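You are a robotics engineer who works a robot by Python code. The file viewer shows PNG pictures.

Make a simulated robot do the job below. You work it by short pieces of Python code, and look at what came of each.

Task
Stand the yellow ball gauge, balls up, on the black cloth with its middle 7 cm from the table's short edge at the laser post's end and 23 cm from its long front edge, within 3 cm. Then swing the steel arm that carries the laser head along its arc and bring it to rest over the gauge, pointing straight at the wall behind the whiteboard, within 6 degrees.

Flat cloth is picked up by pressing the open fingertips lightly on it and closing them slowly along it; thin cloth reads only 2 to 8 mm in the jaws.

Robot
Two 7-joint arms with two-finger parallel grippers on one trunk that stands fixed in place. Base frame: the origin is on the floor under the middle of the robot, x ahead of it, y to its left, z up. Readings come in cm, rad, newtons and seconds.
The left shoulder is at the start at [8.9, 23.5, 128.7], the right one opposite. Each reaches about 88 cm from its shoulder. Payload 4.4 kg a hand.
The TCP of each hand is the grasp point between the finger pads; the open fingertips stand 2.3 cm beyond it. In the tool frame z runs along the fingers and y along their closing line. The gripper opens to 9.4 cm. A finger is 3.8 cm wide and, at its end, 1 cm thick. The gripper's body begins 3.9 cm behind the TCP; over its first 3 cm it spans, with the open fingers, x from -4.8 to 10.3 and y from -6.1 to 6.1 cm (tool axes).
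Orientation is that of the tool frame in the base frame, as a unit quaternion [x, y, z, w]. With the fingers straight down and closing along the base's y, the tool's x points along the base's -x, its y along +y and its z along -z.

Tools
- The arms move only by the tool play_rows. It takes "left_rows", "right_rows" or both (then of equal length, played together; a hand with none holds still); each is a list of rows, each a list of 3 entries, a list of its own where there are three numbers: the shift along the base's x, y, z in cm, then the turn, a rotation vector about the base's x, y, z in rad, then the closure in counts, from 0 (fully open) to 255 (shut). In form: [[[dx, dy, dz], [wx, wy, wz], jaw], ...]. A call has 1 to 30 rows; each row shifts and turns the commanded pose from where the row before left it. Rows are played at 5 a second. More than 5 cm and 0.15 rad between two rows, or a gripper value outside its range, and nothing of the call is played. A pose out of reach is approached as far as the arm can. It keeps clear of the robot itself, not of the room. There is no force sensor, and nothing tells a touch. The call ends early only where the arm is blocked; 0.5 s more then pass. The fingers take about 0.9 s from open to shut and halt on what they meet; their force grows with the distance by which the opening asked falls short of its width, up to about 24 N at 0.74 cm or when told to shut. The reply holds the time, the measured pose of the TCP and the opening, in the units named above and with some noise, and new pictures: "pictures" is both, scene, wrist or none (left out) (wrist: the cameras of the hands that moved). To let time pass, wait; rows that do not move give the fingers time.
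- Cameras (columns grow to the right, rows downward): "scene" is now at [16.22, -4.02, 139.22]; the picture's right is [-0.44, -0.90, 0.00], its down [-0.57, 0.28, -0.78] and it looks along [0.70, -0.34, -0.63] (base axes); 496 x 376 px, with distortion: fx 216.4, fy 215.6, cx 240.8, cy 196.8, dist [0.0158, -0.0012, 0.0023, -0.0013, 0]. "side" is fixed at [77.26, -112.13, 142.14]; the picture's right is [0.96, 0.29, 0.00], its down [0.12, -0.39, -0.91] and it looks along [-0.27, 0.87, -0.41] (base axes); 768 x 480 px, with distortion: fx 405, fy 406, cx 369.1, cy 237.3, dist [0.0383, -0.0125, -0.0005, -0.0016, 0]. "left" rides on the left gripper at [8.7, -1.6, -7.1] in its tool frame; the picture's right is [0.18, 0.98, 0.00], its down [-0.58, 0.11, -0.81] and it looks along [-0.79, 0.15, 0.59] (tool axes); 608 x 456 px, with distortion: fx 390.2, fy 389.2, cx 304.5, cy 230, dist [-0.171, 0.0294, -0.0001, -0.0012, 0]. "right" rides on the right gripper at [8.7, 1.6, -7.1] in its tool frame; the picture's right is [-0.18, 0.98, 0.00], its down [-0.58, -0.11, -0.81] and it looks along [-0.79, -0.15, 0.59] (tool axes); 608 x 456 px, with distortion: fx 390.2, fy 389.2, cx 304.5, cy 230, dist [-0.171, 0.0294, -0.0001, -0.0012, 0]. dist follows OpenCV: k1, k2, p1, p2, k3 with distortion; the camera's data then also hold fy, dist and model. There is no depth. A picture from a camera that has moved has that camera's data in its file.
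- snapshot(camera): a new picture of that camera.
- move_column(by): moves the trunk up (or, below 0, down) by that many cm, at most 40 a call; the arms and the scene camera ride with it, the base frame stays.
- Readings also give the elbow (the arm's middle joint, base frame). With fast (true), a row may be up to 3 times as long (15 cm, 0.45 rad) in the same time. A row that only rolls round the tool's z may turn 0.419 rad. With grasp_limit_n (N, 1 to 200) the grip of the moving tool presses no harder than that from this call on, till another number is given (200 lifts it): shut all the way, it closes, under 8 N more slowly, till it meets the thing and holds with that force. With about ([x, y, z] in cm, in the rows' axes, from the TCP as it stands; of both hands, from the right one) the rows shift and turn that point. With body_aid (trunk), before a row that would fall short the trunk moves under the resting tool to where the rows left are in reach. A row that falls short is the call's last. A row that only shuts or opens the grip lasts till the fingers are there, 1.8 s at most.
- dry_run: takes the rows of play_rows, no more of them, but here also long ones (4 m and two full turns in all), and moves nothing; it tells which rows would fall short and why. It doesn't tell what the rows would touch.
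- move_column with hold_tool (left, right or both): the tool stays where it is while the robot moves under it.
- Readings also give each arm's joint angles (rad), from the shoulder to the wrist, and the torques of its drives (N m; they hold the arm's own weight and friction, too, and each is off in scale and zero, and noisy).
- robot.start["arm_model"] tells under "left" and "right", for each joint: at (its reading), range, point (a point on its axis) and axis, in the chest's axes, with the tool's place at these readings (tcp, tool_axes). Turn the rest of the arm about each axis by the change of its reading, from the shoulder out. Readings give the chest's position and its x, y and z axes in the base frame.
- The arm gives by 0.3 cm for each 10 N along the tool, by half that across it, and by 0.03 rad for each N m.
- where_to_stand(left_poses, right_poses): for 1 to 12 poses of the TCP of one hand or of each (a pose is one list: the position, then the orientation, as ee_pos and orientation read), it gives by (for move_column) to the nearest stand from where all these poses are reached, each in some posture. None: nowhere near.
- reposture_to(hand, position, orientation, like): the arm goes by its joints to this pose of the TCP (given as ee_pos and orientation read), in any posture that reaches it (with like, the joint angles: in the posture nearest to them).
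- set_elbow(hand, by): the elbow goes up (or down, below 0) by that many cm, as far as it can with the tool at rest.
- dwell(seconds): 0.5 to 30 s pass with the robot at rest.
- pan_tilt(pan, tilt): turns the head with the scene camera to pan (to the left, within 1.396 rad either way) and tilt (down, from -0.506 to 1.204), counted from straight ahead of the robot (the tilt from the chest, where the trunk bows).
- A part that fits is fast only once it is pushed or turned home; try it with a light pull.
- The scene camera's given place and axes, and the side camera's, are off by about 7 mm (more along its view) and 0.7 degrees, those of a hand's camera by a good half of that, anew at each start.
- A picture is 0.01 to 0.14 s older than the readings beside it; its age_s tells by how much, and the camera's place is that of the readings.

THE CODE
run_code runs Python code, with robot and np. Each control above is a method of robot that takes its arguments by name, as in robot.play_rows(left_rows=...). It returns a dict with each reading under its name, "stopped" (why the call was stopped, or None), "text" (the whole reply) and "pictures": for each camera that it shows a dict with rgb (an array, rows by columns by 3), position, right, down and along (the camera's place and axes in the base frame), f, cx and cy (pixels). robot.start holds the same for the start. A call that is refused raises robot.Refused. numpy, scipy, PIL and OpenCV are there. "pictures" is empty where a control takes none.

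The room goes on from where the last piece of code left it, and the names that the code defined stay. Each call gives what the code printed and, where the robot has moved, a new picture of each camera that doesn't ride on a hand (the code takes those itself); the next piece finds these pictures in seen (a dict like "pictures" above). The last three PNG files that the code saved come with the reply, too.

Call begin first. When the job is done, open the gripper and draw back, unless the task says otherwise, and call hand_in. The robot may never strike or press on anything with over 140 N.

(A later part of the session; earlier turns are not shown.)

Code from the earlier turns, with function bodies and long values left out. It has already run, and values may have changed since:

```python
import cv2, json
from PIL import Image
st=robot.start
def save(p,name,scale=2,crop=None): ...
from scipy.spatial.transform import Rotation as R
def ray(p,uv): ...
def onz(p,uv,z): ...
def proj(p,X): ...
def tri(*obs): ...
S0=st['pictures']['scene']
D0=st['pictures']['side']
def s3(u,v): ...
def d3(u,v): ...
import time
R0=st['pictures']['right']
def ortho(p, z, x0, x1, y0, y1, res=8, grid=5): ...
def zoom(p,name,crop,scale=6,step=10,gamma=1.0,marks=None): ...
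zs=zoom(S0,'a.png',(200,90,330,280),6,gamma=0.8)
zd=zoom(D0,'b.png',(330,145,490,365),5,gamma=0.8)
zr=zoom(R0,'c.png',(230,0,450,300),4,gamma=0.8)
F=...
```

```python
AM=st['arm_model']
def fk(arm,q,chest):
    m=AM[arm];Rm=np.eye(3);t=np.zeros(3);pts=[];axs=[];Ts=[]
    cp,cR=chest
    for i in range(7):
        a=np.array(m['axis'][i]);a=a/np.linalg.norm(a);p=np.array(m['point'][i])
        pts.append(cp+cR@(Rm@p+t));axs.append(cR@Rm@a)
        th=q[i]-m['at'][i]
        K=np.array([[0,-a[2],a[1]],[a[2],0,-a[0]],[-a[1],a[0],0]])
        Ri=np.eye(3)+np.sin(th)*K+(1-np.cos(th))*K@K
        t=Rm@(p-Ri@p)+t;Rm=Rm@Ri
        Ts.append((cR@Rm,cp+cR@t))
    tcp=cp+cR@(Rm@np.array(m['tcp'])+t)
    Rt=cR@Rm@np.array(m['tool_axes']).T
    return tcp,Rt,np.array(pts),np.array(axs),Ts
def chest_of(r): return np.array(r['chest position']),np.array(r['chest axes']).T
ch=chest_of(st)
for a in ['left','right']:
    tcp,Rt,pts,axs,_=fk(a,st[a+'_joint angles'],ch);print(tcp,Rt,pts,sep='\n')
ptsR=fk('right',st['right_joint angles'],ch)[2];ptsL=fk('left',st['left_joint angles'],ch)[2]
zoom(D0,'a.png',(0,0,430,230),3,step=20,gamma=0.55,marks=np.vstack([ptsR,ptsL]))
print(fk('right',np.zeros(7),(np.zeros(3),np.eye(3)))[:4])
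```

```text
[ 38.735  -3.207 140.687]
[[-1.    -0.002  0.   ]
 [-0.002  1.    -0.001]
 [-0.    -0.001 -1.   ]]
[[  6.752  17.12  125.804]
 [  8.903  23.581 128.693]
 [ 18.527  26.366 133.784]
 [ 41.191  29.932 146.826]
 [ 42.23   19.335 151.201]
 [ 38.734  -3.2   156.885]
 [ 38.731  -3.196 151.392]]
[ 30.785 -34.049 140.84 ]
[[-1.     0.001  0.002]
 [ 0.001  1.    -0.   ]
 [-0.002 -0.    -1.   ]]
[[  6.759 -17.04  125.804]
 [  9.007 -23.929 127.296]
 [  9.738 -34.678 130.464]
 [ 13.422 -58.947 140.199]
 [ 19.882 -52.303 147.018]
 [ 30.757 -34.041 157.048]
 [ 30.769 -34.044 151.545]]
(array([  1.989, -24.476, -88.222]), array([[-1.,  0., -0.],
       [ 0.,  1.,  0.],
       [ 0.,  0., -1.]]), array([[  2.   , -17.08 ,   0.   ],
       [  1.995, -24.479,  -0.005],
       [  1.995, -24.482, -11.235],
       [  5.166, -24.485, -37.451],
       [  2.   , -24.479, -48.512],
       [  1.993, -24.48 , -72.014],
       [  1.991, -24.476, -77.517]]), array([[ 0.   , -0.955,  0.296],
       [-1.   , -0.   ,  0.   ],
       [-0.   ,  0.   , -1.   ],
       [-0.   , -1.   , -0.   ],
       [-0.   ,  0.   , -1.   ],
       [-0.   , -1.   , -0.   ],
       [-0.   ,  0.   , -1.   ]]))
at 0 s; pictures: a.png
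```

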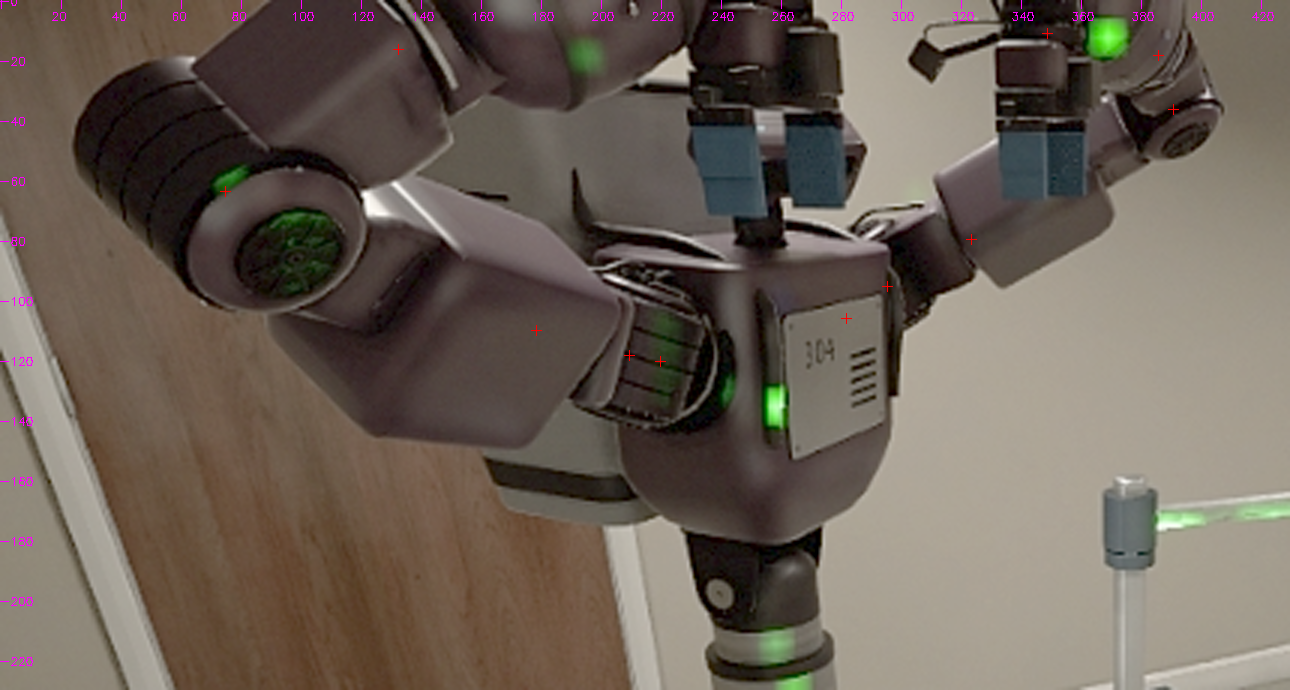

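```python
last=st
def show(r):
    global last
    last=r
    for k in ['stopped','clock','right_ee_pos','right_orientation','right_gripper_width','right_joint angles','right_elbow','left_ee_pos','chest position']:
        print(k,r.get(k),end='; ')
    print()
r=robot.play_rows(left_rows=[[[-0.5,3,0],[0,0,0.05],0]]*11,pictures='none');print(r['text'])
r=robot.move_column(by=-10);print(r['text']);last=r
```

```text
clock: 2.7
left_ee_pos: [33.22, 29.78, 140.78]
left_orientation: [-0.272, 0.962, -0.003, 0.0]
left_gripper_width: 9.43
left_joint angles: [1.822, 1.709, -0.887, 2.215, -0.771, 1.932, -1.461]
left_joint torques: [10.0, -1.0, 5.43, -4.9, 0.03, 0.12, 0.12]
left_elbow: [17.77, 57.19, 142.3]
right_ee_pos: [30.77, -34.07, 140.75]
right_orientation: [0.001, 1.0, 0.0, 0.0]
right_gripper_width: 9.36
right_joint angles: [1.356, 1.824, -0.396, 2.208, -0.747, 2.009, -2.108]
right_joint torques: [7.45, 4.44, 6.34, -5.04, -0.06, 0.12, 0.04]
right_elbow: [13.6, -59.26, 140.34]
left joints allow a turn about the tool's z of: [1.571, -4.538]
trunk travel left (down, up): [-26.8, 12.0]
chest position: [4.74, 0.03, 125.98]
chest axes: [[0.9977, 0.0, -0.0675], [0.0, 1.0, 0.0001], [0.0675, -0.0001, 0.9977]]
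head pan, tilt: [-0.454, 0.684]
clock: 4.5
left_ee_pos: [32.85, 29.73, 130.99]
left_orientation: [-0.271, 0.962, -0.003, 0.003]
left_gripper_width: 9.43
left_joint angles: [1.744, 1.803, -0.374, 2.306, -0.593, 2.009, -1.302]
left_joint torques: [5.92, 2.45, 3.15, -5.67, 0.0, -0.03, 0.11]
left_elbow: [23.07, 58.2, 129.83]
right_ee_pos: [30.38, -34.01, 130.91]
right_orientation: [0.0, 1.0, 0.002, 0.002]
right_gripper_width: 9.36
right_joint angles: [1.613, 2.194, -0.4, 2.3, -0.576, 1.925, -2.257]
right_joint torques: [0.67, 2.09, 4.44, -6.19, -0.05, -0.12, -0.01]
right_elbow: [9.1, -57.36, 132.53]
trunk travel left (down, up): [-16.8, 22.0]
chest position: [10.82, -0.01, 116.06]
chest axes: [[0.9521, 0.0, -0.3058], [0.0, 1.0, 0.0001], [0.3058, -0.0001, 0.9521]]
head pan, tilt: [-0.454, 0.684]
at 4 s; pictures: scene, side
```

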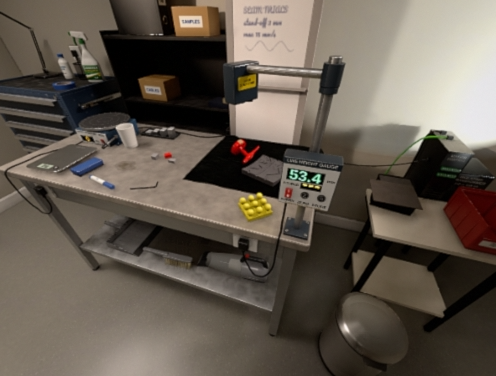

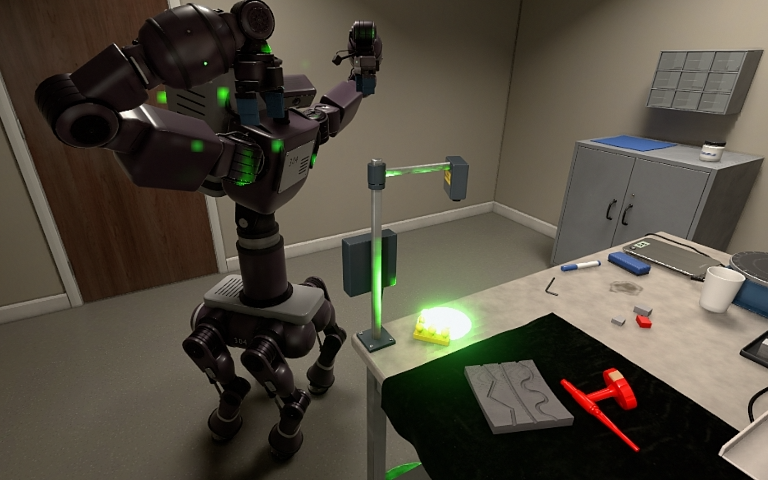

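```python
S1=seen['scene'];print({k:v for k,v in S1.items() if k!='rgb'})
z1=zoom(S1,'a.png',(220,140,350,260),8,gamma=0.9)
Image.fromarray(ortho(S1,81,40,150,-95,60,7)).save('b.png')
save(S1,'c.png',3)
```

```text
{'position': array([ 23.94,  -4.03, 128.44]), 'right': array([-0.438, -0.899, -0.001]), 'down': array([-0.567,  0.277, -0.776]), 'along': array([ 0.698, -0.339, -0.631]), 'f': 216.4, 'cx': 240.8, 'cy': 196.8, 'fy': 215.6, 'dist': array([ 0.016, -0.001,  0.002, -0.001,  0.   ]), 'model': 'radial', 'age_s': 0.018}
at 4 s; pictures: a.png, b.png, c.png
```

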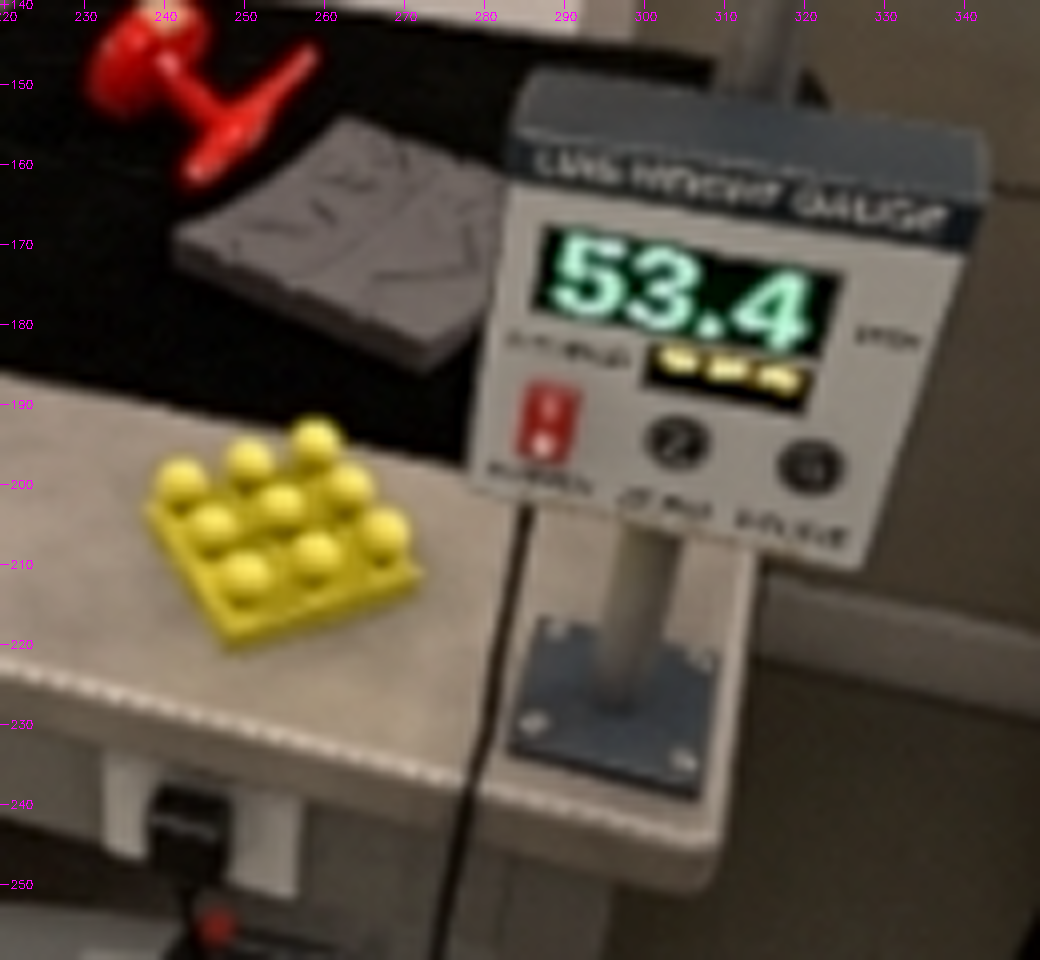

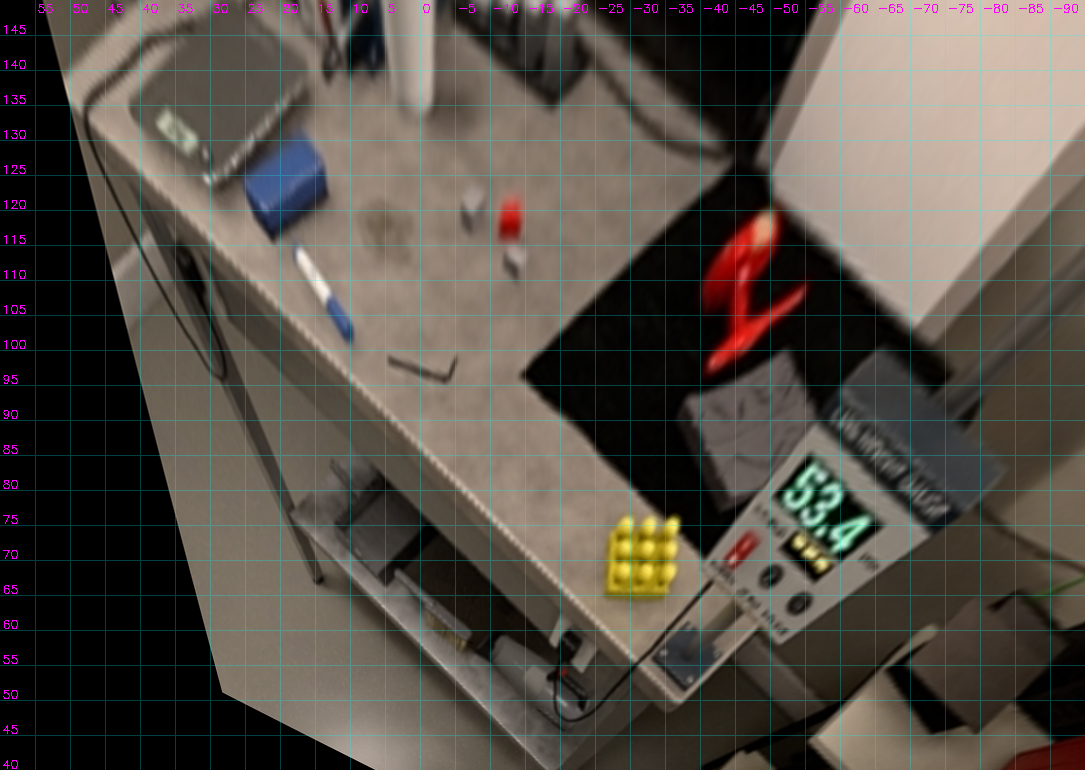

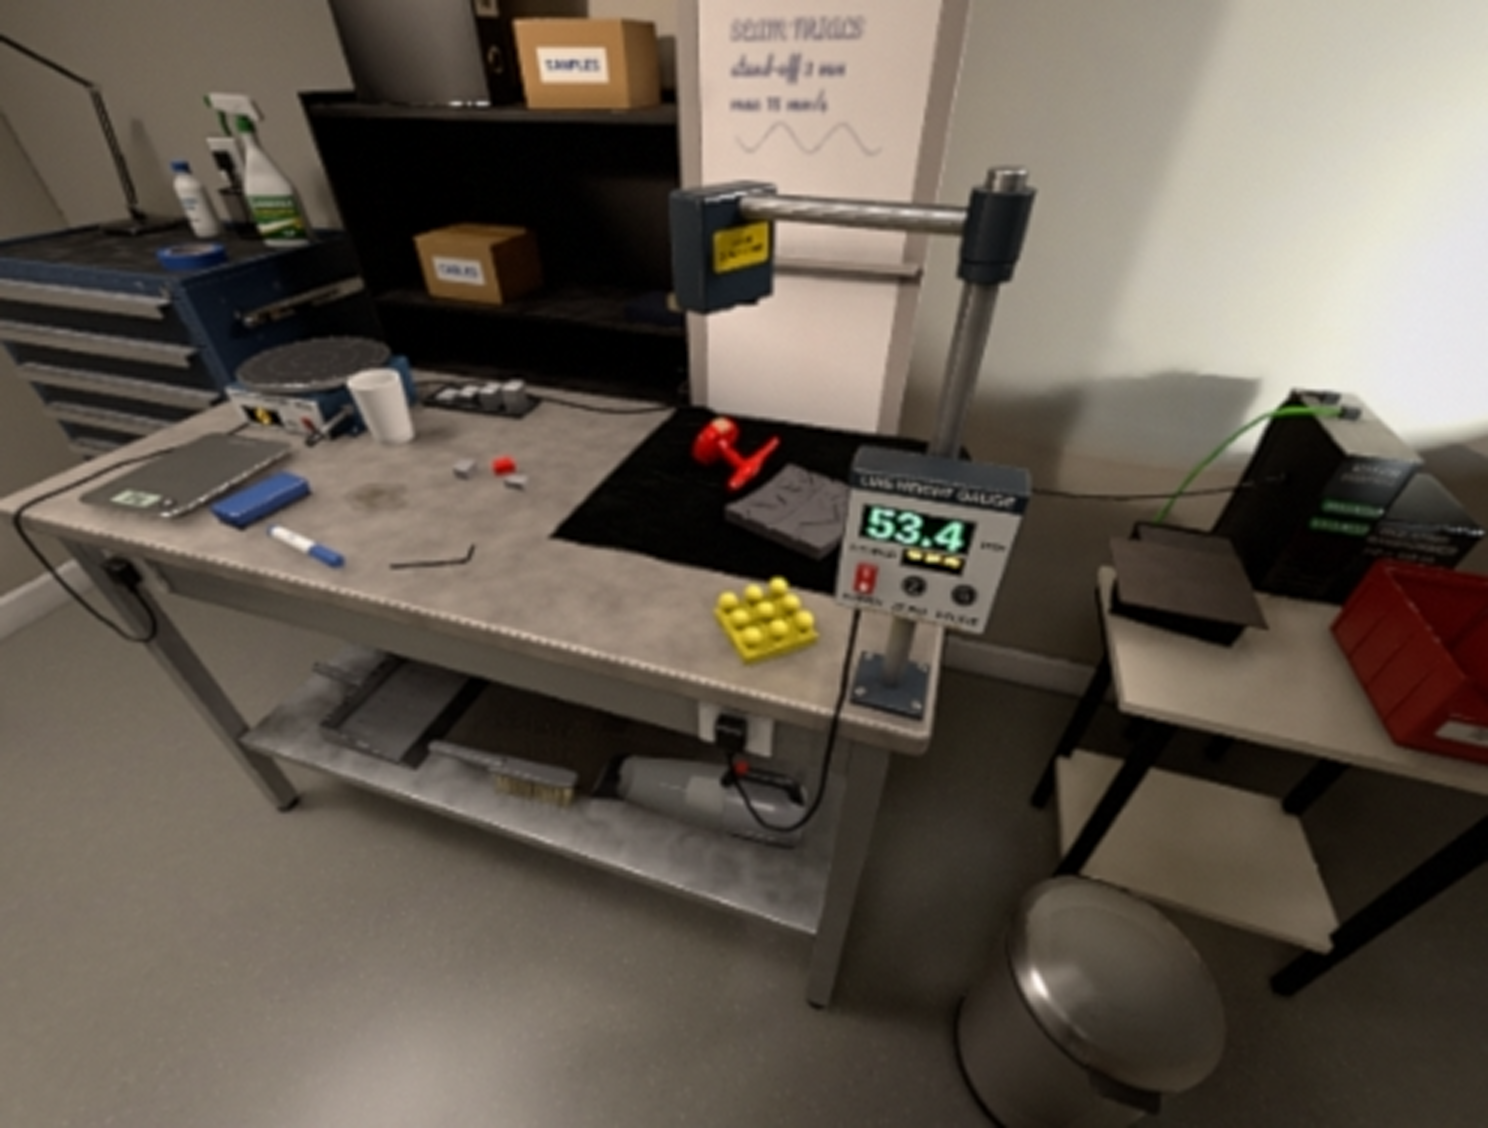

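```python
D1=seen['side'];ch=chest_of(last)
tcp,Rt,ptsR,axs,_=fk('right',last['right_joint angles'],ch)
print(tcp,ptsR)
tl,Rl,ptsL,_,_=fk('left',last['left_joint angles'],ch)
zoom(D1,'a.png',(20,0,400,220),3,step=20,gamma=0.5,marks=np.vstack([ptsR,ptsL,tcp,tl]))
zoom(D1,'b.png',(310,10,400,110),9,step=10,gamma=0.5,marks=np.vstack([ptsL,tl]))
for p in ptsR: print((p-D1['position'])@D1['along']/405/3,'cm/px')
print((tl-D1['position'])@D1['along']/405/9)
```

```text
[ 30.418 -34.108 130.922] [[ 12.724 -17.09  115.447]
 [ 15.473 -23.816 116.844]
 [ 12.995 -34.033 120.794]
 [  9.115 -57.381 132.502]
 [ 16.425 -51.185 138.87 ]
 [ 30.367 -34.164 147.13 ]
 [ 30.387 -34.145 141.627]]
0.0913622771071605 cm/px
0.085462123063201 cm/px
0.077338746469456 cm/px
0.05747469786520795 cm/px
0.0581569859488514 cm/px
0.06450758259592758 cm/px
0.06638203862987585 cm/px
0.03842977710735048
at 4 s; pictures: a.png, b.png
```

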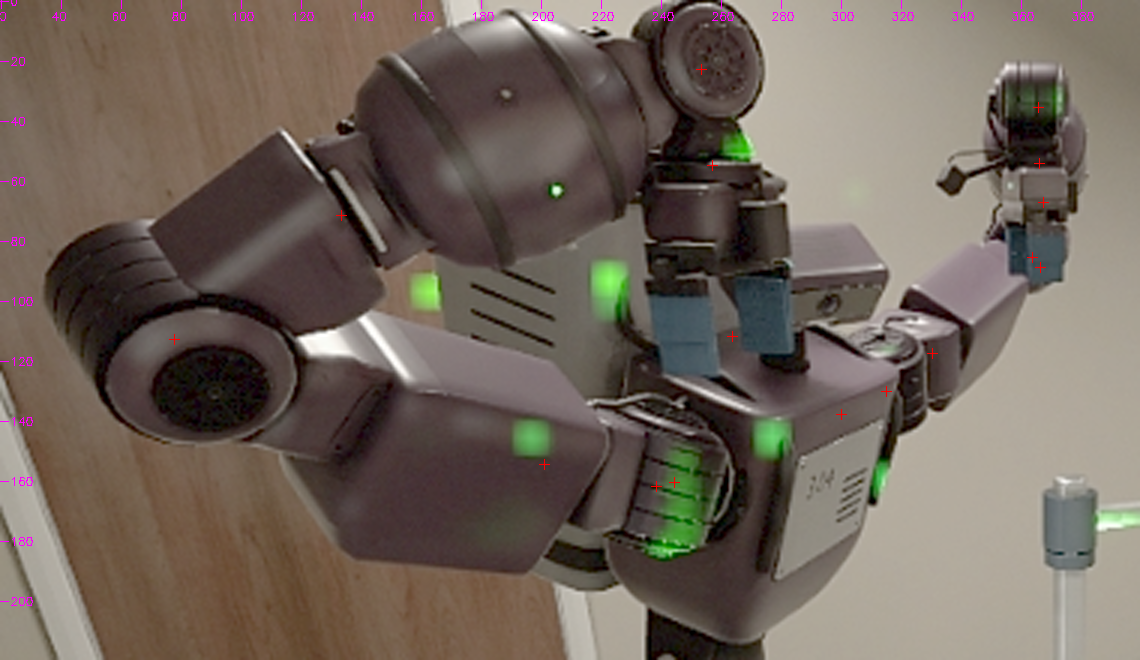

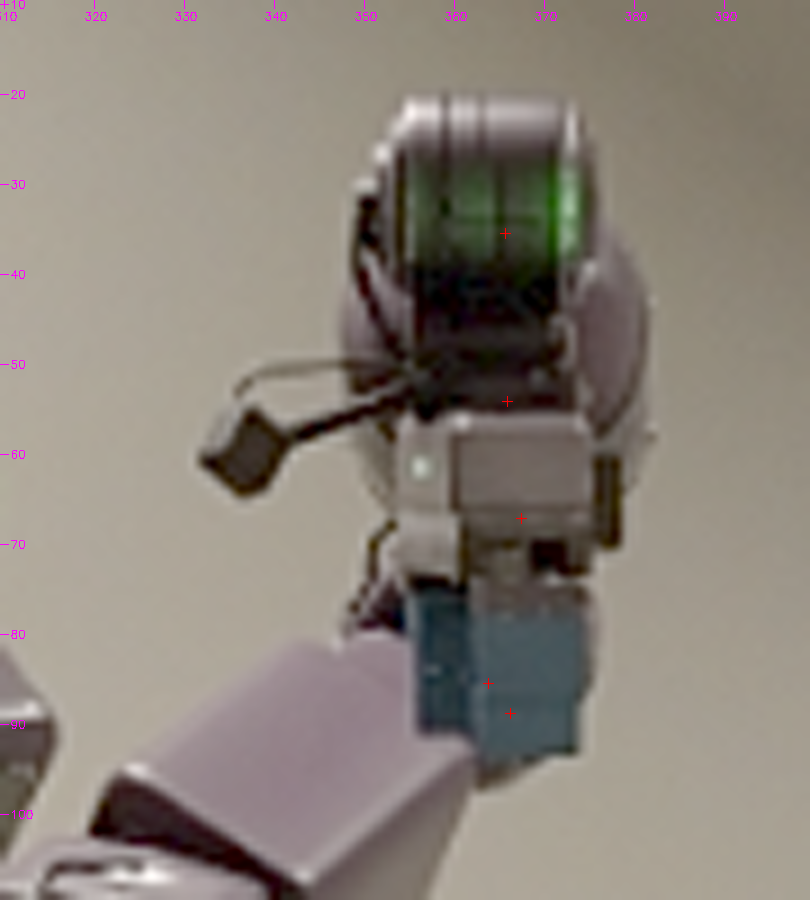

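```python
from scipy.optimize import least_squares
ZT=81.0
UU=np.array([np.cos(np.radians(45.3)),np.sin(np.radians(45.3)),0]);VV=np.array([UU[1],-UU[0],0]);C0=np.array([49.6,-37.6,ZT])
def sd_box(P,c,ax,h):
    d=np.abs((P-c)@np.array(ax).T)-np.array(h)
    return np.linalg.norm(np.maximum(d,0),axis=1)+np.minimum(d.max(1),0)
def sd_seg(P,a,b,r):
    a=np.array(a,float);b=np.array(b,float);t=np.clip((P-a)@(b-a)/((b-a)@(b-a)),0,1)
    return np.linalg.norm(P-a-t[:,None]*(b-a),axis=1)-r
EZ=np.array([0,0,1.]);PC=np.array([56.1,-38.0,0]);ARMANG=np.radians(38)
def obst(P,skip=()):
    d={}
    d['post']=np.minimum(sd_seg(P,(56.1,-38,81),(56.1,-38,123),1.3),sd_seg(P,(56.1,-38,117),(56.1,-38,122),2.2))
    d['box']=sd_box(P,np.array([53.9,-35.9,100]),[UU,VV,EZ],[5.9,2.1,6.4])
    d['cable']=sd_seg(P,(56,-33,93.7),(54.5,-30,68),0.5)
    e=np.array([np.cos(ARMANG),np.sin(ARMANG),0])
    d['rod']=sd_seg(P,PC+121.1*EZ,PC+121.1*EZ+17*e,0.8)
    a2=ARMANG-np.radians(19);e2=np.array([np.cos(a2),np.sin(a2),0])
    d['head']=sd_box(P,PC+18*e+118*EZ,[e2,np.cross(EZ,e2),EZ],[1.7,3.7,4.2])
    d['table']=sd_box(P,C0+62*UU+30*VV-40*EZ,[UU,VV,EZ],[62,30,40])
    d['slab']=sd_box(P,np.array([87,-46,82.5]),[[.92,-.39,0],[.39,.92,0],EZ],[8,8,1.5])
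    d['side']=sd_box(P,np.array([30,-95,35]),[UU,VV,EZ],[25,40,40])
    return {k:v for k,v in d.items() if k not in skip}
HS=np.array([[0,0,-16.2,5.3],[0,0,-11,4],[0,3.2,-6.8,4.3],[0,-3.2,-6.8,4.3],[8.7,1.6,-7.7,2.8],[5,1,-9.5,2]])
def spheres(arm,q,ch):
    tcp,Rt,p,ax,_=fk(arm,q,ch)
    S=[]
    ua=p[2]-p[1];ua/=np.linalg.norm(ua);fa=p[4]-p[5];fa/=np.linalg.norm(fa)
    for s in (13,20,26): S.append([*(p[1]+s*ua),8.5])
    S.append([*p[3],7.7]);S.append([*(p[5]+27*fa),7])
    for s,r_ in ((17,6.8),(13,7.2),(9,6.8)): S.append([*(p[5]+s*fa),r_])
    for h in HS: S.append([*(tcp+Rt@h[:3]),h[3]])
    return np.array(S),tcp,Rt,p
SN=['u1','u2','u3','elb','f0','f1','f2','f3','wr','fl','b1','b2','cam','brk']
def clear(arm,q,ch,skip=()):
    S,tcp,Rt,p=spheres(arm,q,ch);d=obst(S[:,:3],skip)
    out={k:(round(float((v-S[:,3]).min()),1),SN[int((v-S[:,3]).argmin())]) for k,v in d.items()}
    return dict(sorted(out.items(),key=lambda kv:kv[1][0])[:4])
def chest_at(by):
    # by: total from start (neg=down)
    from scipy.optimize import brentq
    f=lambda c:c+25.5*(0.9977-np.cos(0.068+0.0279*c))+by
    c=brentq(f,-20,40);a=0.068+0.0279*c
    return np.array([3.03+25.5*np.sin(a),0,125.94+by]),R.from_rotvec([0,a,0]).as_matrix()
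def ik(arm,pos,Rt,ch,q0,wc=0.3,marg=6,skip=(),wq=0.0):
    rg=np.array(AM[arm]['range']);lo=rg[:,0]+0.06;hi=rg[:,1]-0.06
    q0=np.clip(q0,lo+1e-3,hi-1e-3)
    def res(q):
        S,tcp,Rq,p=spheres(arm,q,ch)
        e=[(tcp-pos)*3,R.from_matrix(Rq@Rt.T).as_rotvec()*60]
        if wc:
            d=obst(S[:,:3],skip)
            dt=d.pop('table',None)
            dm=np.min(list(d.values()),0)-S[:,3]
            e.append(wc*np.maximum(marg-dm,0))
            if dt is not None: e.append(wc*np.maximum(marg-(dt-S[:,3]),0)[:8])
        e.append(wq*(q-q0))
        return np.concatenate(e)
    s=least_squares(res,q0,bounds=(lo,hi),max_nfev=60)
    tcp,Rq,_,_,_=fk(arm,s.x,ch)
    return s.x,np.linalg.norm(tcp-pos),np.linalg.norm(R.from_matrix(Rq@Rt.T).as_rotvec()),s.cost
def toolR(az,tilt,camtop=True):
    # fingers point to azimuth az, tilted from straight down by tilt; closing line horizontal
    h=np.array([np.cos(az),np.sin(az),0]);z=np.sin(tilt)*h-np.cos(tilt)*EZ
    x=np.cos(tilt)*h+np.sin(tilt)*EZ
    if not camtop: x=-x
    return np.stack([x,np.cross(z,x),z],1)
rng=np.random.default_rng(0)
def search(arm,pos,Rt,ch,n=8,**kw):
    rg=np.array(AM[arm]['range']);out=[]
    for i in range(n):
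        q0=rng.uniform(rg[:,0],rg[:,1]);q0[3]=1.2;q0[0]=rng.uniform(.3,2.3);q0[1]=rng.uniform(-.2,.8)
        q,ep,er,c=ik(arm,pos,Rt,ch,q0,wc=0,wq=0.01)
        if ep>1 or er>0.05: continue
        q,ep,er,c=ik(arm,pos,Rt,ch,q,**kw)
        if ep<0.5 and er<0.03: out.append((c,q))
    out.sort(key=lambda t:t[0]);return out
t0=time.time()
G=np.array([68.6,-31.1,84.0])
for by in (-10,-20):
  ch_=chest_at(by)
  for az,tilt in [(-90,20),(-90,35),(-90,50),(0,0),(0,25)]:
    o=search('right',G,toolR(np.radians(az),np.radians(tilt)),ch_,n=6)
    print(by,az,tilt,len(o))
    for c,q in o[:2]: print('   ',round(c,2),q.round(2),fk('right',q,ch_)[2][3].round(0),clear('right',q,ch_,('table',)))
print(time.time()-t0)
```

```text
-10 -90 20 4
    0.25 [ 1.98 -0.28  2.25  1.54  1.39  0.91  0.81] [ 46.  -3. 113.] {'box': (3.7, 'b1'), 'cable': (5.6, 'b1'), 'head': (6.0, 'f3'), 'post': (6.9, 'cam')}
    0.42 [ 1.24 -0.34  1.07  1.54  2.02  1.6   0.9 ] [40. -7. 93.] {'box': (3.8, 'b1'), 'cable': (5.6, 'b1'), 'post': (6.9, 'cam'), 'head': (9.3, 'wr')}
-10 -90 35 5
    0.12 [ 1.08 -0.31  0.79  1.51 -1.21 -1.58 -2.1 ] [37. -9. 89.] {'box': (4.7, 'cam'), 'cable': (6.2, 'b1'), 'post': (7.6, 'cam'), 'slab': (10.5, 'b2')}
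    0.12 [ 1.08 -0.31  0.79  1.51  1.93  1.58  1.05] [37. -9. 89.] {'box': (4.7, 'cam'), 'cable': (6.2, 'b1'), 'post': (7.6, 'cam'), 'slab': (10.5, 'b2')}
-10 -90 50 3
    0.04 [ 1.03 -0.33  0.72  1.45 -1.43 -1.48 -1.98] [36. -9. 88.] {'box': (5.0, 'cam'), 'cable': (6.9, 'b1'), 'post': (9.0, 'cam'), 'slab': (10.9, 'b2')}
    0.04 [ 1.05 -0.34  0.75  1.46  1.69  1.46  1.16] [36. -8. 89.] {'box': (5.0, 'cam'), 'cable': (6.9, 'b1'), 'post': (9.0, 'cam'), 'slab': (10.9, 'b2')}
-10 0 0 5
    0.91 [ 1.91 -0.21  2.16  1.54 -1.45 -1.24  2.15] [ 48.  -6. 112.] {'box': (2.9, 'f3'), 'head': (4.2, 'f2'), 'slab': (7.0, 'cam'), 'post': (7.5, 'b1')}
    0.91 [ 1.91 -0.21  2.16  1.54 -1.45 -1.24  2.15] [ 48.  -6. 112.] {'box': (2.9, 'f3'), 'head': (4.2, 'f2'), 'slab': (7.0, 'cam'), 'post': (7.5, 'b1')}
-10 0 25 6
    7.99 [ 1.1  -0.34  1.03  1.78 -0.49 -1.59  2.4 ] [37. -9. 89.] {'box': (-2.0, 'wr'), 'cable': (1.2, 'f3'), 'post': (2.6, 'wr'), 'head': (11.6, 'wr')}
    7.99 [ 1.1  -0.34  1.03  1.78 -0.49 -1.59  2.4 ] [37. -9. 89.] {'box': (-2.0, 'wr'), 'cable': (1.2, 'f3'), 'post': (2.6, 'wr'), 'head': (11.6, 'wr')}
-20 -90 20 4
    0.26 [ 1.54 -0.34  1.04  1.85  1.89  1.78  0.67] [45. -4. 85.] {'box': (3.7, 'b1'), 'cable': (5.6, 'b1'), 'post': (6.9, 'cam'), 'head': (9.3, 'wr')}
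    0.26 [ 1.54 -0.34  1.04  1.85  1.89  1.78  0.67] [45. -4. 85.] {'box': (3.7, 'b1'), 'cable': (5.6, 'b1'), 'post': (6.9, 'cam'), 'head': (9.3, 'wr')}
-20 -90 35 4
    0.12 [ 1.39 -0.34  0.83  1.83 -1.35 -1.7  -2.37] [43. -5. 81.] {'box': (4.7, 'cam'), 'cable': (6.2, 'b1'), 'post': (7.6, 'cam'), 'slab': (10.5, 'b2')}
    0.13 [ 1.39 -0.34  0.83  1.83  1.8   1.7   0.77] [43. -5. 81.] {'box': (4.7, 'cam'), 'cable': (6.2, 'b1'), 'post': (7.6, 'cam'), 'slab': (10.5, 'b2')}
-20 -90 50 5
    0.04 [ 2.48 -0.33  2.47  1.8   0.52  0.59  1.42] [ 47.   3. 111.] {'box': (5.0, 'cam'), 'cable': (6.9, 'b1'), 'post': (9.0, 'cam'), 'slab': (10.9, 'b2')}
    0.15 [ 1.28 -0.34  0.68  1.8   1.65  1.59  0.87] [40. -6. 79.] {'box': (5.0, 'cam'), 'cable': (6.9, 'b1'), 'post': (9.0, 'cam'), 'slab': (10.9, 'b2')}
-20 0 0 6
    0.38 [ 2.25 -0.24  2.02  1.83  1.64  1.42 -1.13] [ 51.  -1. 106.] {'box': (4.1, 'wr'), 'head': (5.8, 'f3'), 'slab': (7.0, 'cam'), 'post': (7.5, 'b1')}
    0.38 [ 2.25 -0.24  2.02  1.83 -1.5  -1.42  2.01] [ 51.  -1. 105.] {'box': (4.1, 'wr'), 'head': (5.8, 'f3'), 'slab': (7.0, 'cam'), 'post': (7.5, 'b1')}
-20 0 25 5
    7.08 [ 1.51 -0.34  1.13  2.06  2.46  1.82 -0.92] [45. -5. 84.] {'box': (-1.9, 'wr'), 'cable': (2.0, 'f3'), 'post': (2.6, 'wr'), 'head': (11.5, 'wr')}
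    7.08 [ 1.51 -0.34  1.13  2.06  2.46  1.82 -0.92] [45. -5. 84.] {'box': (-1.9, 'wr'), 'cable': (2.0, 'f3'), 'post': (2.6, 'wr'), 'head': (11.5, 'wr')}
16.078644037246704
at 4 s; pictures: none, as the robot has not moved
```

```python
T=C0+7*UU+23*VV+np.array([0,0,3.0]);print(T)
for by in (-10,-16):
  ch_=chest_at(by)
  for az,tilt in [(-20,35),(0,35),(20,35),(45,35),(70,35)]:
    o=search('right',T,toolR(np.radians(az),np.radians(tilt)),ch_,n=6,marg=9)
    print(by,az,tilt,len(o))
    for c,q in o[:3]: print('   ',round(c,2),q.round(2),fk('right',q,ch_)[2][3].round(0),clear('right',q,ch_,('table',)))
```

```text
[ 70.872 -48.802  84.   ]
-10 -20 35 6
    7.0 [ 0.95  1.36 -0.95  1.58  0.85 -0.86 -2.05] [ 32. -57. 109.] {'box': (1.9, 'f3'), 'post': (3.4, 'wr'), 'slab': (6.9, 'b2'), 'cable': (8.9, 'wr')}
    7.0 [ 0.95  1.36 -0.95  1.58  0.85 -0.86 -2.05] [ 32. -57. 109.] {'box': (1.9, 'f3'), 'post': (3.4, 'wr'), 'slab': (6.9, 'b2'), 'cable': (8.9, 'wr')}
    7.0 [ 0.95  1.36 -0.95  1.58  0.85 -0.86 -2.05] [ 32. -57. 109.] {'box': (1.9, 'f3'), 'post': (3.4, 'wr'), 'slab': (6.9, 'b2'), 'cable': (8.9, 'wr')}
-10 0 35 6
    2.98 [ 0.88  1.37 -0.88  1.54  1.1  -0.68 -2.57] [ 30. -58. 109.] {'box': (4.0, 'f3'), 'post': (5.7, 'wr'), 'slab': (6.9, 'b1'), 'cable': (11.5, 'wr')}
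    2.98 [ 0.88  1.37 -0.88  1.54  1.1  -0.68 -2.57] [ 30. -58. 109.] {'box': (4.0, 'f3'), 'post': (5.7, 'wr'), 'slab': (6.9, 'b1'), 'cable': (11.5, 'wr')}
    2.98 [ 0.88  1.37 -0.88  1.54  1.1  -0.68 -2.57] [ 30. -58. 109.] {'box': (4.0, 'f3'), 'post': (5.7, 'wr'), 'slab': (6.9, 'b1'), 'cable': (11.5, 'wr')}
-10 20 35 5
    1.04 [ 0.91  1.39 -0.92  1.46 -1.58  0.59 -0.12] [ 30. -58. 110.] {'slab': (6.1, 'b1'), 'box': (6.3, 'f3'), 'post': (8.0, 'b2'), 'cable': (13.0, 'b2')}
    1.04 [ 0.91  1.39 -0.92  1.46 -1.58  0.59 -0.12] [ 30. -58. 110.] {'slab': (6.1, 'b1'), 'box': (6.3, 'f3'), 'post': (8.0, 'b2'), 'cable': (13.0, 'b2')}
    1.26 [ 1.36  1.46 -1.59  1.47  1.87 -0.35  2.94] [ 34. -57. 117.] {'slab': (6.1, 'b1'), 'box': (6.2, 'f2'), 'post': (8.0, 'b2'), 'cable': (13.0, 'b2')}
-10 45 35 5
    0.89 [ 0.99  1.36 -0.99  1.3   2.06 -0.75  2.21] [ 32. -57. 110.] {'slab': (4.8, 'b1'), 'box': (8.5, 'f2'), 'post': (9.3, 'b2'), 'cable': (14.6, 'b2')}
    0.89 [ 0.99  1.36 -0.99  1.3   2.06 -0.75  2.21] [ 32. -57. 110.] {'slab': (4.8, 'b1'), 'box': (8.5, 'f2'), 'post': (9.3, 'b2'), 'cable': (14.6, 'b2')}
    0.89 [ 0.99  1.36 -0.99  1.3  -1.08  0.75 -0.94] [ 32. -57. 110.] {'slab': (4.8, 'b1'), 'box': (8.5, 'f2'), 'post': (9.3, 'b2'), 'cable': (14.6, 'b2')}
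-10 70 35 6
    1.59 [ 1.19  1.31 -1.24  1.08 -0.77  1.02 -1.53] [ 36. -55. 111.] {'slab': (3.4, 'b1'), 'box': (9.5, 'f1'), 'post': (11.3, 'f2'), 'cable': (16.7, 'b2')}
    1.59 [ 0.87  1.14 -0.52  1.07 -1.29  1.27 -1.37] [ 34. -54. 103.] {'slab': (3.4, 'b1'), 'box': (9.0, 'f1'), 'post': (11.0, 'f2'), 'cable': (16.7, 'b2')}
    1.59 [ 0.87  1.14 -0.52  1.07 -1.29  1.27 -1.37] [ 34. -54. 103.] {'slab': (3.4, 'b1'), 'box': (9.0, 'f1'), 'post': (11.0, 'f2'), 'cable': (16.7, 'b2')}
-16 -20 35 6
    6.05 [ 0.91  1.5  -0.68  1.76  0.92 -0.97 -2.07] [ 31. -59. 106.] {'box': (2.3, 'f3'), 'post': (3.3, 'wr'), 'slab': (6.9, 'b2'), 'cable': (8.9, 'wr')}
    6.05 [ 0.91  1.5  -0.68  1.76  0.92 -0.97 -2.07] [ 31. -59. 106.] {'box': (2.3, 'f3'), 'post': (3.3, 'wr'), 'slab': (6.9, 'b2'), 'cable': (8.9, 'wr')}
    6.05 [ 0.91  1.5  -0.68  1.76  0.92 -0.97 -2.07] [ 31. -59. 106.] {'box': (2.3, 'f3'), 'post': (3.3, 'wr'), 'slab': (6.9, 'b2'), 'cable': (8.9, 'wr')}
-16 0 35 6
    2.45 [ 0.8   1.52 -0.58  1.72  1.14 -0.79 -2.56] [ 30. -60. 106.] {'box': (4.4, 'f3'), 'post': (5.6, 'wr'), 'slab': (6.9, 'b1'), 'cable': (11.5, 'wr')}
    2.45 [ 0.81  1.52 -0.58  1.72 -2.    0.79  0.59] [ 30. -60. 106.] {'box': (4.4, 'f3'), 'post': (5.6, 'wr'), 'slab': (6.9, 'b1'), 'cable': (11.5, 'wr')}
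    2.45 [ 0.81  1.52 -0.58  1.72 -2.    0.79  0.59] [ 30. -60. 106.] {'box': (4.4, 'f3'), 'post': (5.6, 'wr'), 'slab': (6.9, 'b1'), 'cable': (11.5, 'wr')}
-16 20 35 5
    0.81 [ 0.81  1.54 -0.6   1.64 -1.62  0.7  -0.03] [ 30. -60. 106.] {'slab': (6.1, 'b1'), 'box': (6.7, 'f3'), 'post': (8.0, 'b2'), 'cable': (13.0, 'b2')}
    0.81 [ 0.81  1.54 -0.6   1.64 -1.62  0.7  -0.03] [ 30. -60. 106.] {'slab': (6.1, 'b1'), 'box': (6.7, 'f3'), 'post': (8.0, 'b2'), 'cable': (13.0, 'b2')}
    1.25 [ 1.98  1.63 -2.13  1.65  1.98 -0.29  2.94] [ 35. -57. 118.] {'slab': (6.1, 'b1'), 'box': (6.2, 'f2'), 'post': (8.0, 'f3'), 'cable': (13.0, 'b2')}
-16 45 35 4
    0.88 [ 0.73  1.37 -0.32  1.48 -1.39  1.01 -0.73] [ 30. -59. 101.] {'slab': (4.8, 'b1'), 'box': (9.0, 'f2'), 'post': (9.3, 'b2'), 'cable': (14.6, 'b2')}
    0.88 [ 0.72  1.35 -0.29  1.48  1.73 -1.02  2.42] [ 30. -59. 100.] {'slab': (4.8, 'b1'), 'box': (9.0, 'f2'), 'post': (9.3, 'b2'), 'cable': (14.6, 'b2')}
    0.88 [ 1.43  1.63 -1.43  1.51 -0.82  0.63 -0.98] [ 33. -58. 113.] {'slab': (4.8, 'b1'), 'box': (8.9, 'f2'), 'post': (9.3, 'b2'), 'cable': (14.6, 'b2')}
-16 70 35 5
    1.59 [ 1.32  1.53 -1.22  1.32 -0.76  1.   -1.44] [ 35. -58. 110.] {'slab': (3.4, 'b1'), 'box': (10.5, 'f2'), 'post': (11.3, 'b2'), 'cable': (16.7, 'b2')}
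    1.59 [ 1.97  1.49 -2.2   1.31 -0.26  0.86 -1.75] [ 39. -55. 117.] {'slab': (3.4, 'b1'), 'box': (9.4, 'f1'), 'post': (11.0, 'f2'), 'rod': (15.1, 'f0')}
    1.59 [ 0.86  1.3  -0.36  1.3   1.89 -1.3   1.91] [ 33. -57. 100.] {'slab': (3.4, 'b1'), 'box': (10.2, 'f2'), 'post': (11.3, 'b2'), 'cable': (16.7, 'b2')}
at 4 s; pictures: none, as the robot has not moved
```

```python
def selfd(S,ch):
    cp,cR=ch
    P=(S[:,:3]-cp)@cR
    d=sd_box(P,np.array([0,0,-7.]),np.eye(3),[8,9,12])-4
    d=np.minimum(d,sd_box(P,np.array([3,0,15.]),np.eye(3),[9,10,5]))
    d=np.minimum(d,sd_seg(S[:,:3],(3,0,60),(3,0,100),8))
    return d-S[:,3]
def allsph(q,ch,load):
    S,tcp,Rt,p=spheres('right',q,ch)
    ex=[[*(tcp+Rt@np.array([0,s*5.,0])),2.5] for s in (1,-1)]
    if load: ex.append([*(tcp-1.3*EZ),5.5])
    return np.vstack([S,ex]),tcp,Rt
SN+=['fg1','fg2','load']
def mind(S,skip=()):
    d=obst(S[:,:3],skip);return np.min(list(d.values()),0)-S[:,3]
def trajopt(Q,ch,load=False,upv=None,marg=10,fixend=True,nfev=40):
    Q=np.array(Q);N=len(Q);rg=np.array(AM['right']['range'])
    lo=np.tile(rg[:,0]+0.05,N-2);hi=np.tile(rg[:,1]-0.05,N-2)
    def one(q):
        S,tcp,Rt=allsph(q,ch,load)
        e=[0.25*np.maximum(marg-mind(S),0),0.25*np.maximum(3-selfd(S,ch),0)[1:]]
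        if upv is not None: e.append(30*(Rt@upv)[:2])
        return np.concatenate(e)
    m=len(one(Q[0]))
    def res(x):
        X=np.vstack([Q[0],x.reshape(-1,7),Q[-1]])
        return np.concatenate([one(q) for q in X[1:-1]]+[2*np.diff(X,axis=0).ravel()])
    from scipy.sparse import lil_matrix
    sp=lil_matrix((m*(N-2)+7*(N-1),7*(N-2)))
    for i in range(N-2):
        sp[i*m:(i+1)*m,7*i:7*i+7]=1
        for j in range(7): sp[m*(N-2)+7*i+j,7*i+j]=1;sp[m*(N-2)+7*(i+1)+j,7*i+j]=1
    s=least_squares(res,np.clip(Q[1:-1].ravel(),lo+1e-3,hi-1e-3),bounds=(lo,hi),jac_sparsity=sp,max_nfev=nfev)
    return np.vstack([Q[0],s.x.reshape(-1,7),Q[-1]]),s.cost
def report(Q,ch,load=False,upv=None,skip=()):
    for q in Q:
        S,tcp,Rt=allsph(q,ch,load);d=obst(S[:,:3],skip)
        k=min(d,key=lambda k:(d[k]-S[:,3]).min());v=d[k]-S[:,3];sd=selfd(S,ch)[1:]
        print(np.round(q,2),'tcp',tcp.round(0),'elb',S[3,:3].round(0),k,SN[v.argmin()],round(v.min(),1),'self',SN[1+sd.argmin()],round(sd.min(),1),'' if upv is None else 'lev %.1f az %.0f'%(np.degrees(np.arccos(min(1,(Rt@upv)[2]))),np.degrees(np.arctan2(Rt[1,2],Rt[0,2]))))
TILT=np.radians(38)
RP=toolR(-np.pi/2,TILT);UPV=RP.T@EZ
ch=chest_of(last);qc=np.array(last['right_joint angles'])
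qB=ik('right',np.array([68.6,-31.1,84.3]),RP,ch,np.array([1.08,-0.31,0.79,1.51,1.93,1.58,1.05]),marg=7)[0]
qV=ik('right',np.array([64,-20,95]),RP,ch,qB,marg=8,wq=0.3)[0]
report([qB,qV],ch,upv=UPV,skip=('table',))
for nm,qe in (('B',qV),('A',qV*np.array([1,1,1,1,1,-1,1])+np.array([0,0,0,0,-np.pi,0,-np.pi]))):
    Q,c=trajopt(np.linspace(qc,qe,10),ch);print(nm,c);report(Q,ch)
print(robot.dry_run(right_rows=[[[10,10,-5],[0,0,0.5],0]])['text'])
```

```text
[ 1.11 -0.34  0.84  1.5   1.85  1.52  1.05] tcp [ 69. -31.  84.] elb [37. -8. 90.] box cam 4.7 self u2 -0.7 lev 0.0 az -90
[ 1.   -0.34  0.33  1.72  1.88  1.95  1.04] tcp [ 64. -20.  95.] elb [35. -8. 88.] head cam 6.5 self u2 -1.3 lev 2.1 az -87
B 7.904949427871048
[ 1.61  2.19 -0.4   2.3  -0.58  1.92 -2.26] tcp [ 30. -34. 131.] elb [  9. -57. 133.] post fg2 22.5 self fg1 16.7 
[ 1.55  1.99 -0.29  2.31 -0.34  1.91 -1.9 ] tcp [ 29. -30. 130.] elb [ 16. -59. 131.] post b2 23.3 self fg1 12.2 
[ 1.49  1.78 -0.18  2.32 -0.11  1.9  -1.54] tcp [ 27. -27. 131.] elb [ 23. -59. 128.] post f2 21.5 self fg1 9.8 
[ 1.42  1.58 -0.07  2.33  0.13  1.89 -1.18] tcp [ 25. -27. 132.] elb [ 30. -58. 124.] post f2 17.3 self fg1 9.6 
[ 1.35  1.37  0.04  2.36  0.36  1.87 -0.81] tcp [ 23. -29. 133.] elb [ 35. -56. 119.] post f1 12.9 self fg1 11.8 
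[ 1.28  1.16  0.16  2.4   0.6   1.87 -0.45] tcp [ 22. -33. 133.] elb [ 39. -53. 113.] post f1 8.9 self b1 14.6 
[ 1.03  0.13 -0.14  2.29  0.83  1.88 -0.09] tcp [ 41. -26. 121.] elb [ 41. -22.  89.] box f0 8.9 self u2 7.1 
[ 1.   -0.04 -0.15  2.1   1.13  1.92  0.27] tcp [ 51. -23. 117.] elb [ 39. -17.  88.] head fg2 9.3 self u2 4.1 
[ 0.97 -0.19 -0.08  1.78  1.56  1.96  0.64] tcp [ 62. -17. 105.] elb [ 36. -12.  87.] head fg2 9.4 self u2 1.3 
[ 1.   -0.34  0.33  1.72  1.88  1.95  1.04] tcp [ 64. -20.  95.] elb [35. -8. 88.] head cam 6.5 self u2 -1.3 
A 7.289612938467357
[ 1.61  2.19 -0.4   2.3  -0.58  1.92 -2.26] tcp [ 30. -34. 131.] elb [  9. -57. 133.] post fg2 22.5 self fg1 16.7 
[ 1.59  1.99 -0.28  2.21 -0.64  1.5  -2.24] tcp [ 37. -27. 136.] elb [ 16. -59. 131.] post fg2 17.6 self fg1 13.5 
[ 1.56  1.78 -0.16  2.11 -0.7   1.07 -2.22] tcp [ 41. -21. 144.] elb [ 23. -59. 129.] post fg2 22.1 self cam 17.4 
[ 1.54  1.57 -0.05  2.02 -0.76  0.64 -2.2 ] tcp [ 42. -21. 155.] elb [ 30. -57. 126.] box u3 20.6 self u2 20.8 
[ 1.51  1.37  0.07  1.93 -0.82  0.22 -2.18] tcp [ 43. -27. 164.] elb [ 36. -55. 122.] post f0 15.0 self u2 19.8 
[ 1.49  1.16  0.19  1.84 -0.88 -0.21 -2.15] tcp [ 46. -38. 167.] elb [ 41. -51. 118.] post f0 8.6 self u2 18.6 
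[ 1.5   0.07  0.05  1.76 -0.94 -0.64 -2.13] tcp [ 70. -11. 148.] elb [ 50. -16. 104.] box elb 8.5 self u2 6.5 
[ 1.36 -0.1   0.03  1.67 -1.   -1.07 -2.11] tcp [ 77.  -9. 131.] elb [ 46. -11.  98.] head fg1 10.0 self u2 4.1 
[ 1.2  -0.23  0.05  1.59 -1.07 -1.51 -2.09] tcp [ 76.  -9. 111.] elb [41. -9. 93.] head fg1 9.5 self u2 1.6 
[ 1.   -0.34  0.33  1.72 -1.27 -1.95 -2.1 ] tcp [ 64. -20.  95.] elb [35. -8. 88.] head cam 6.5 self u2 -1.3 
every row is in reach
at 4 s; pictures: scene, side
```

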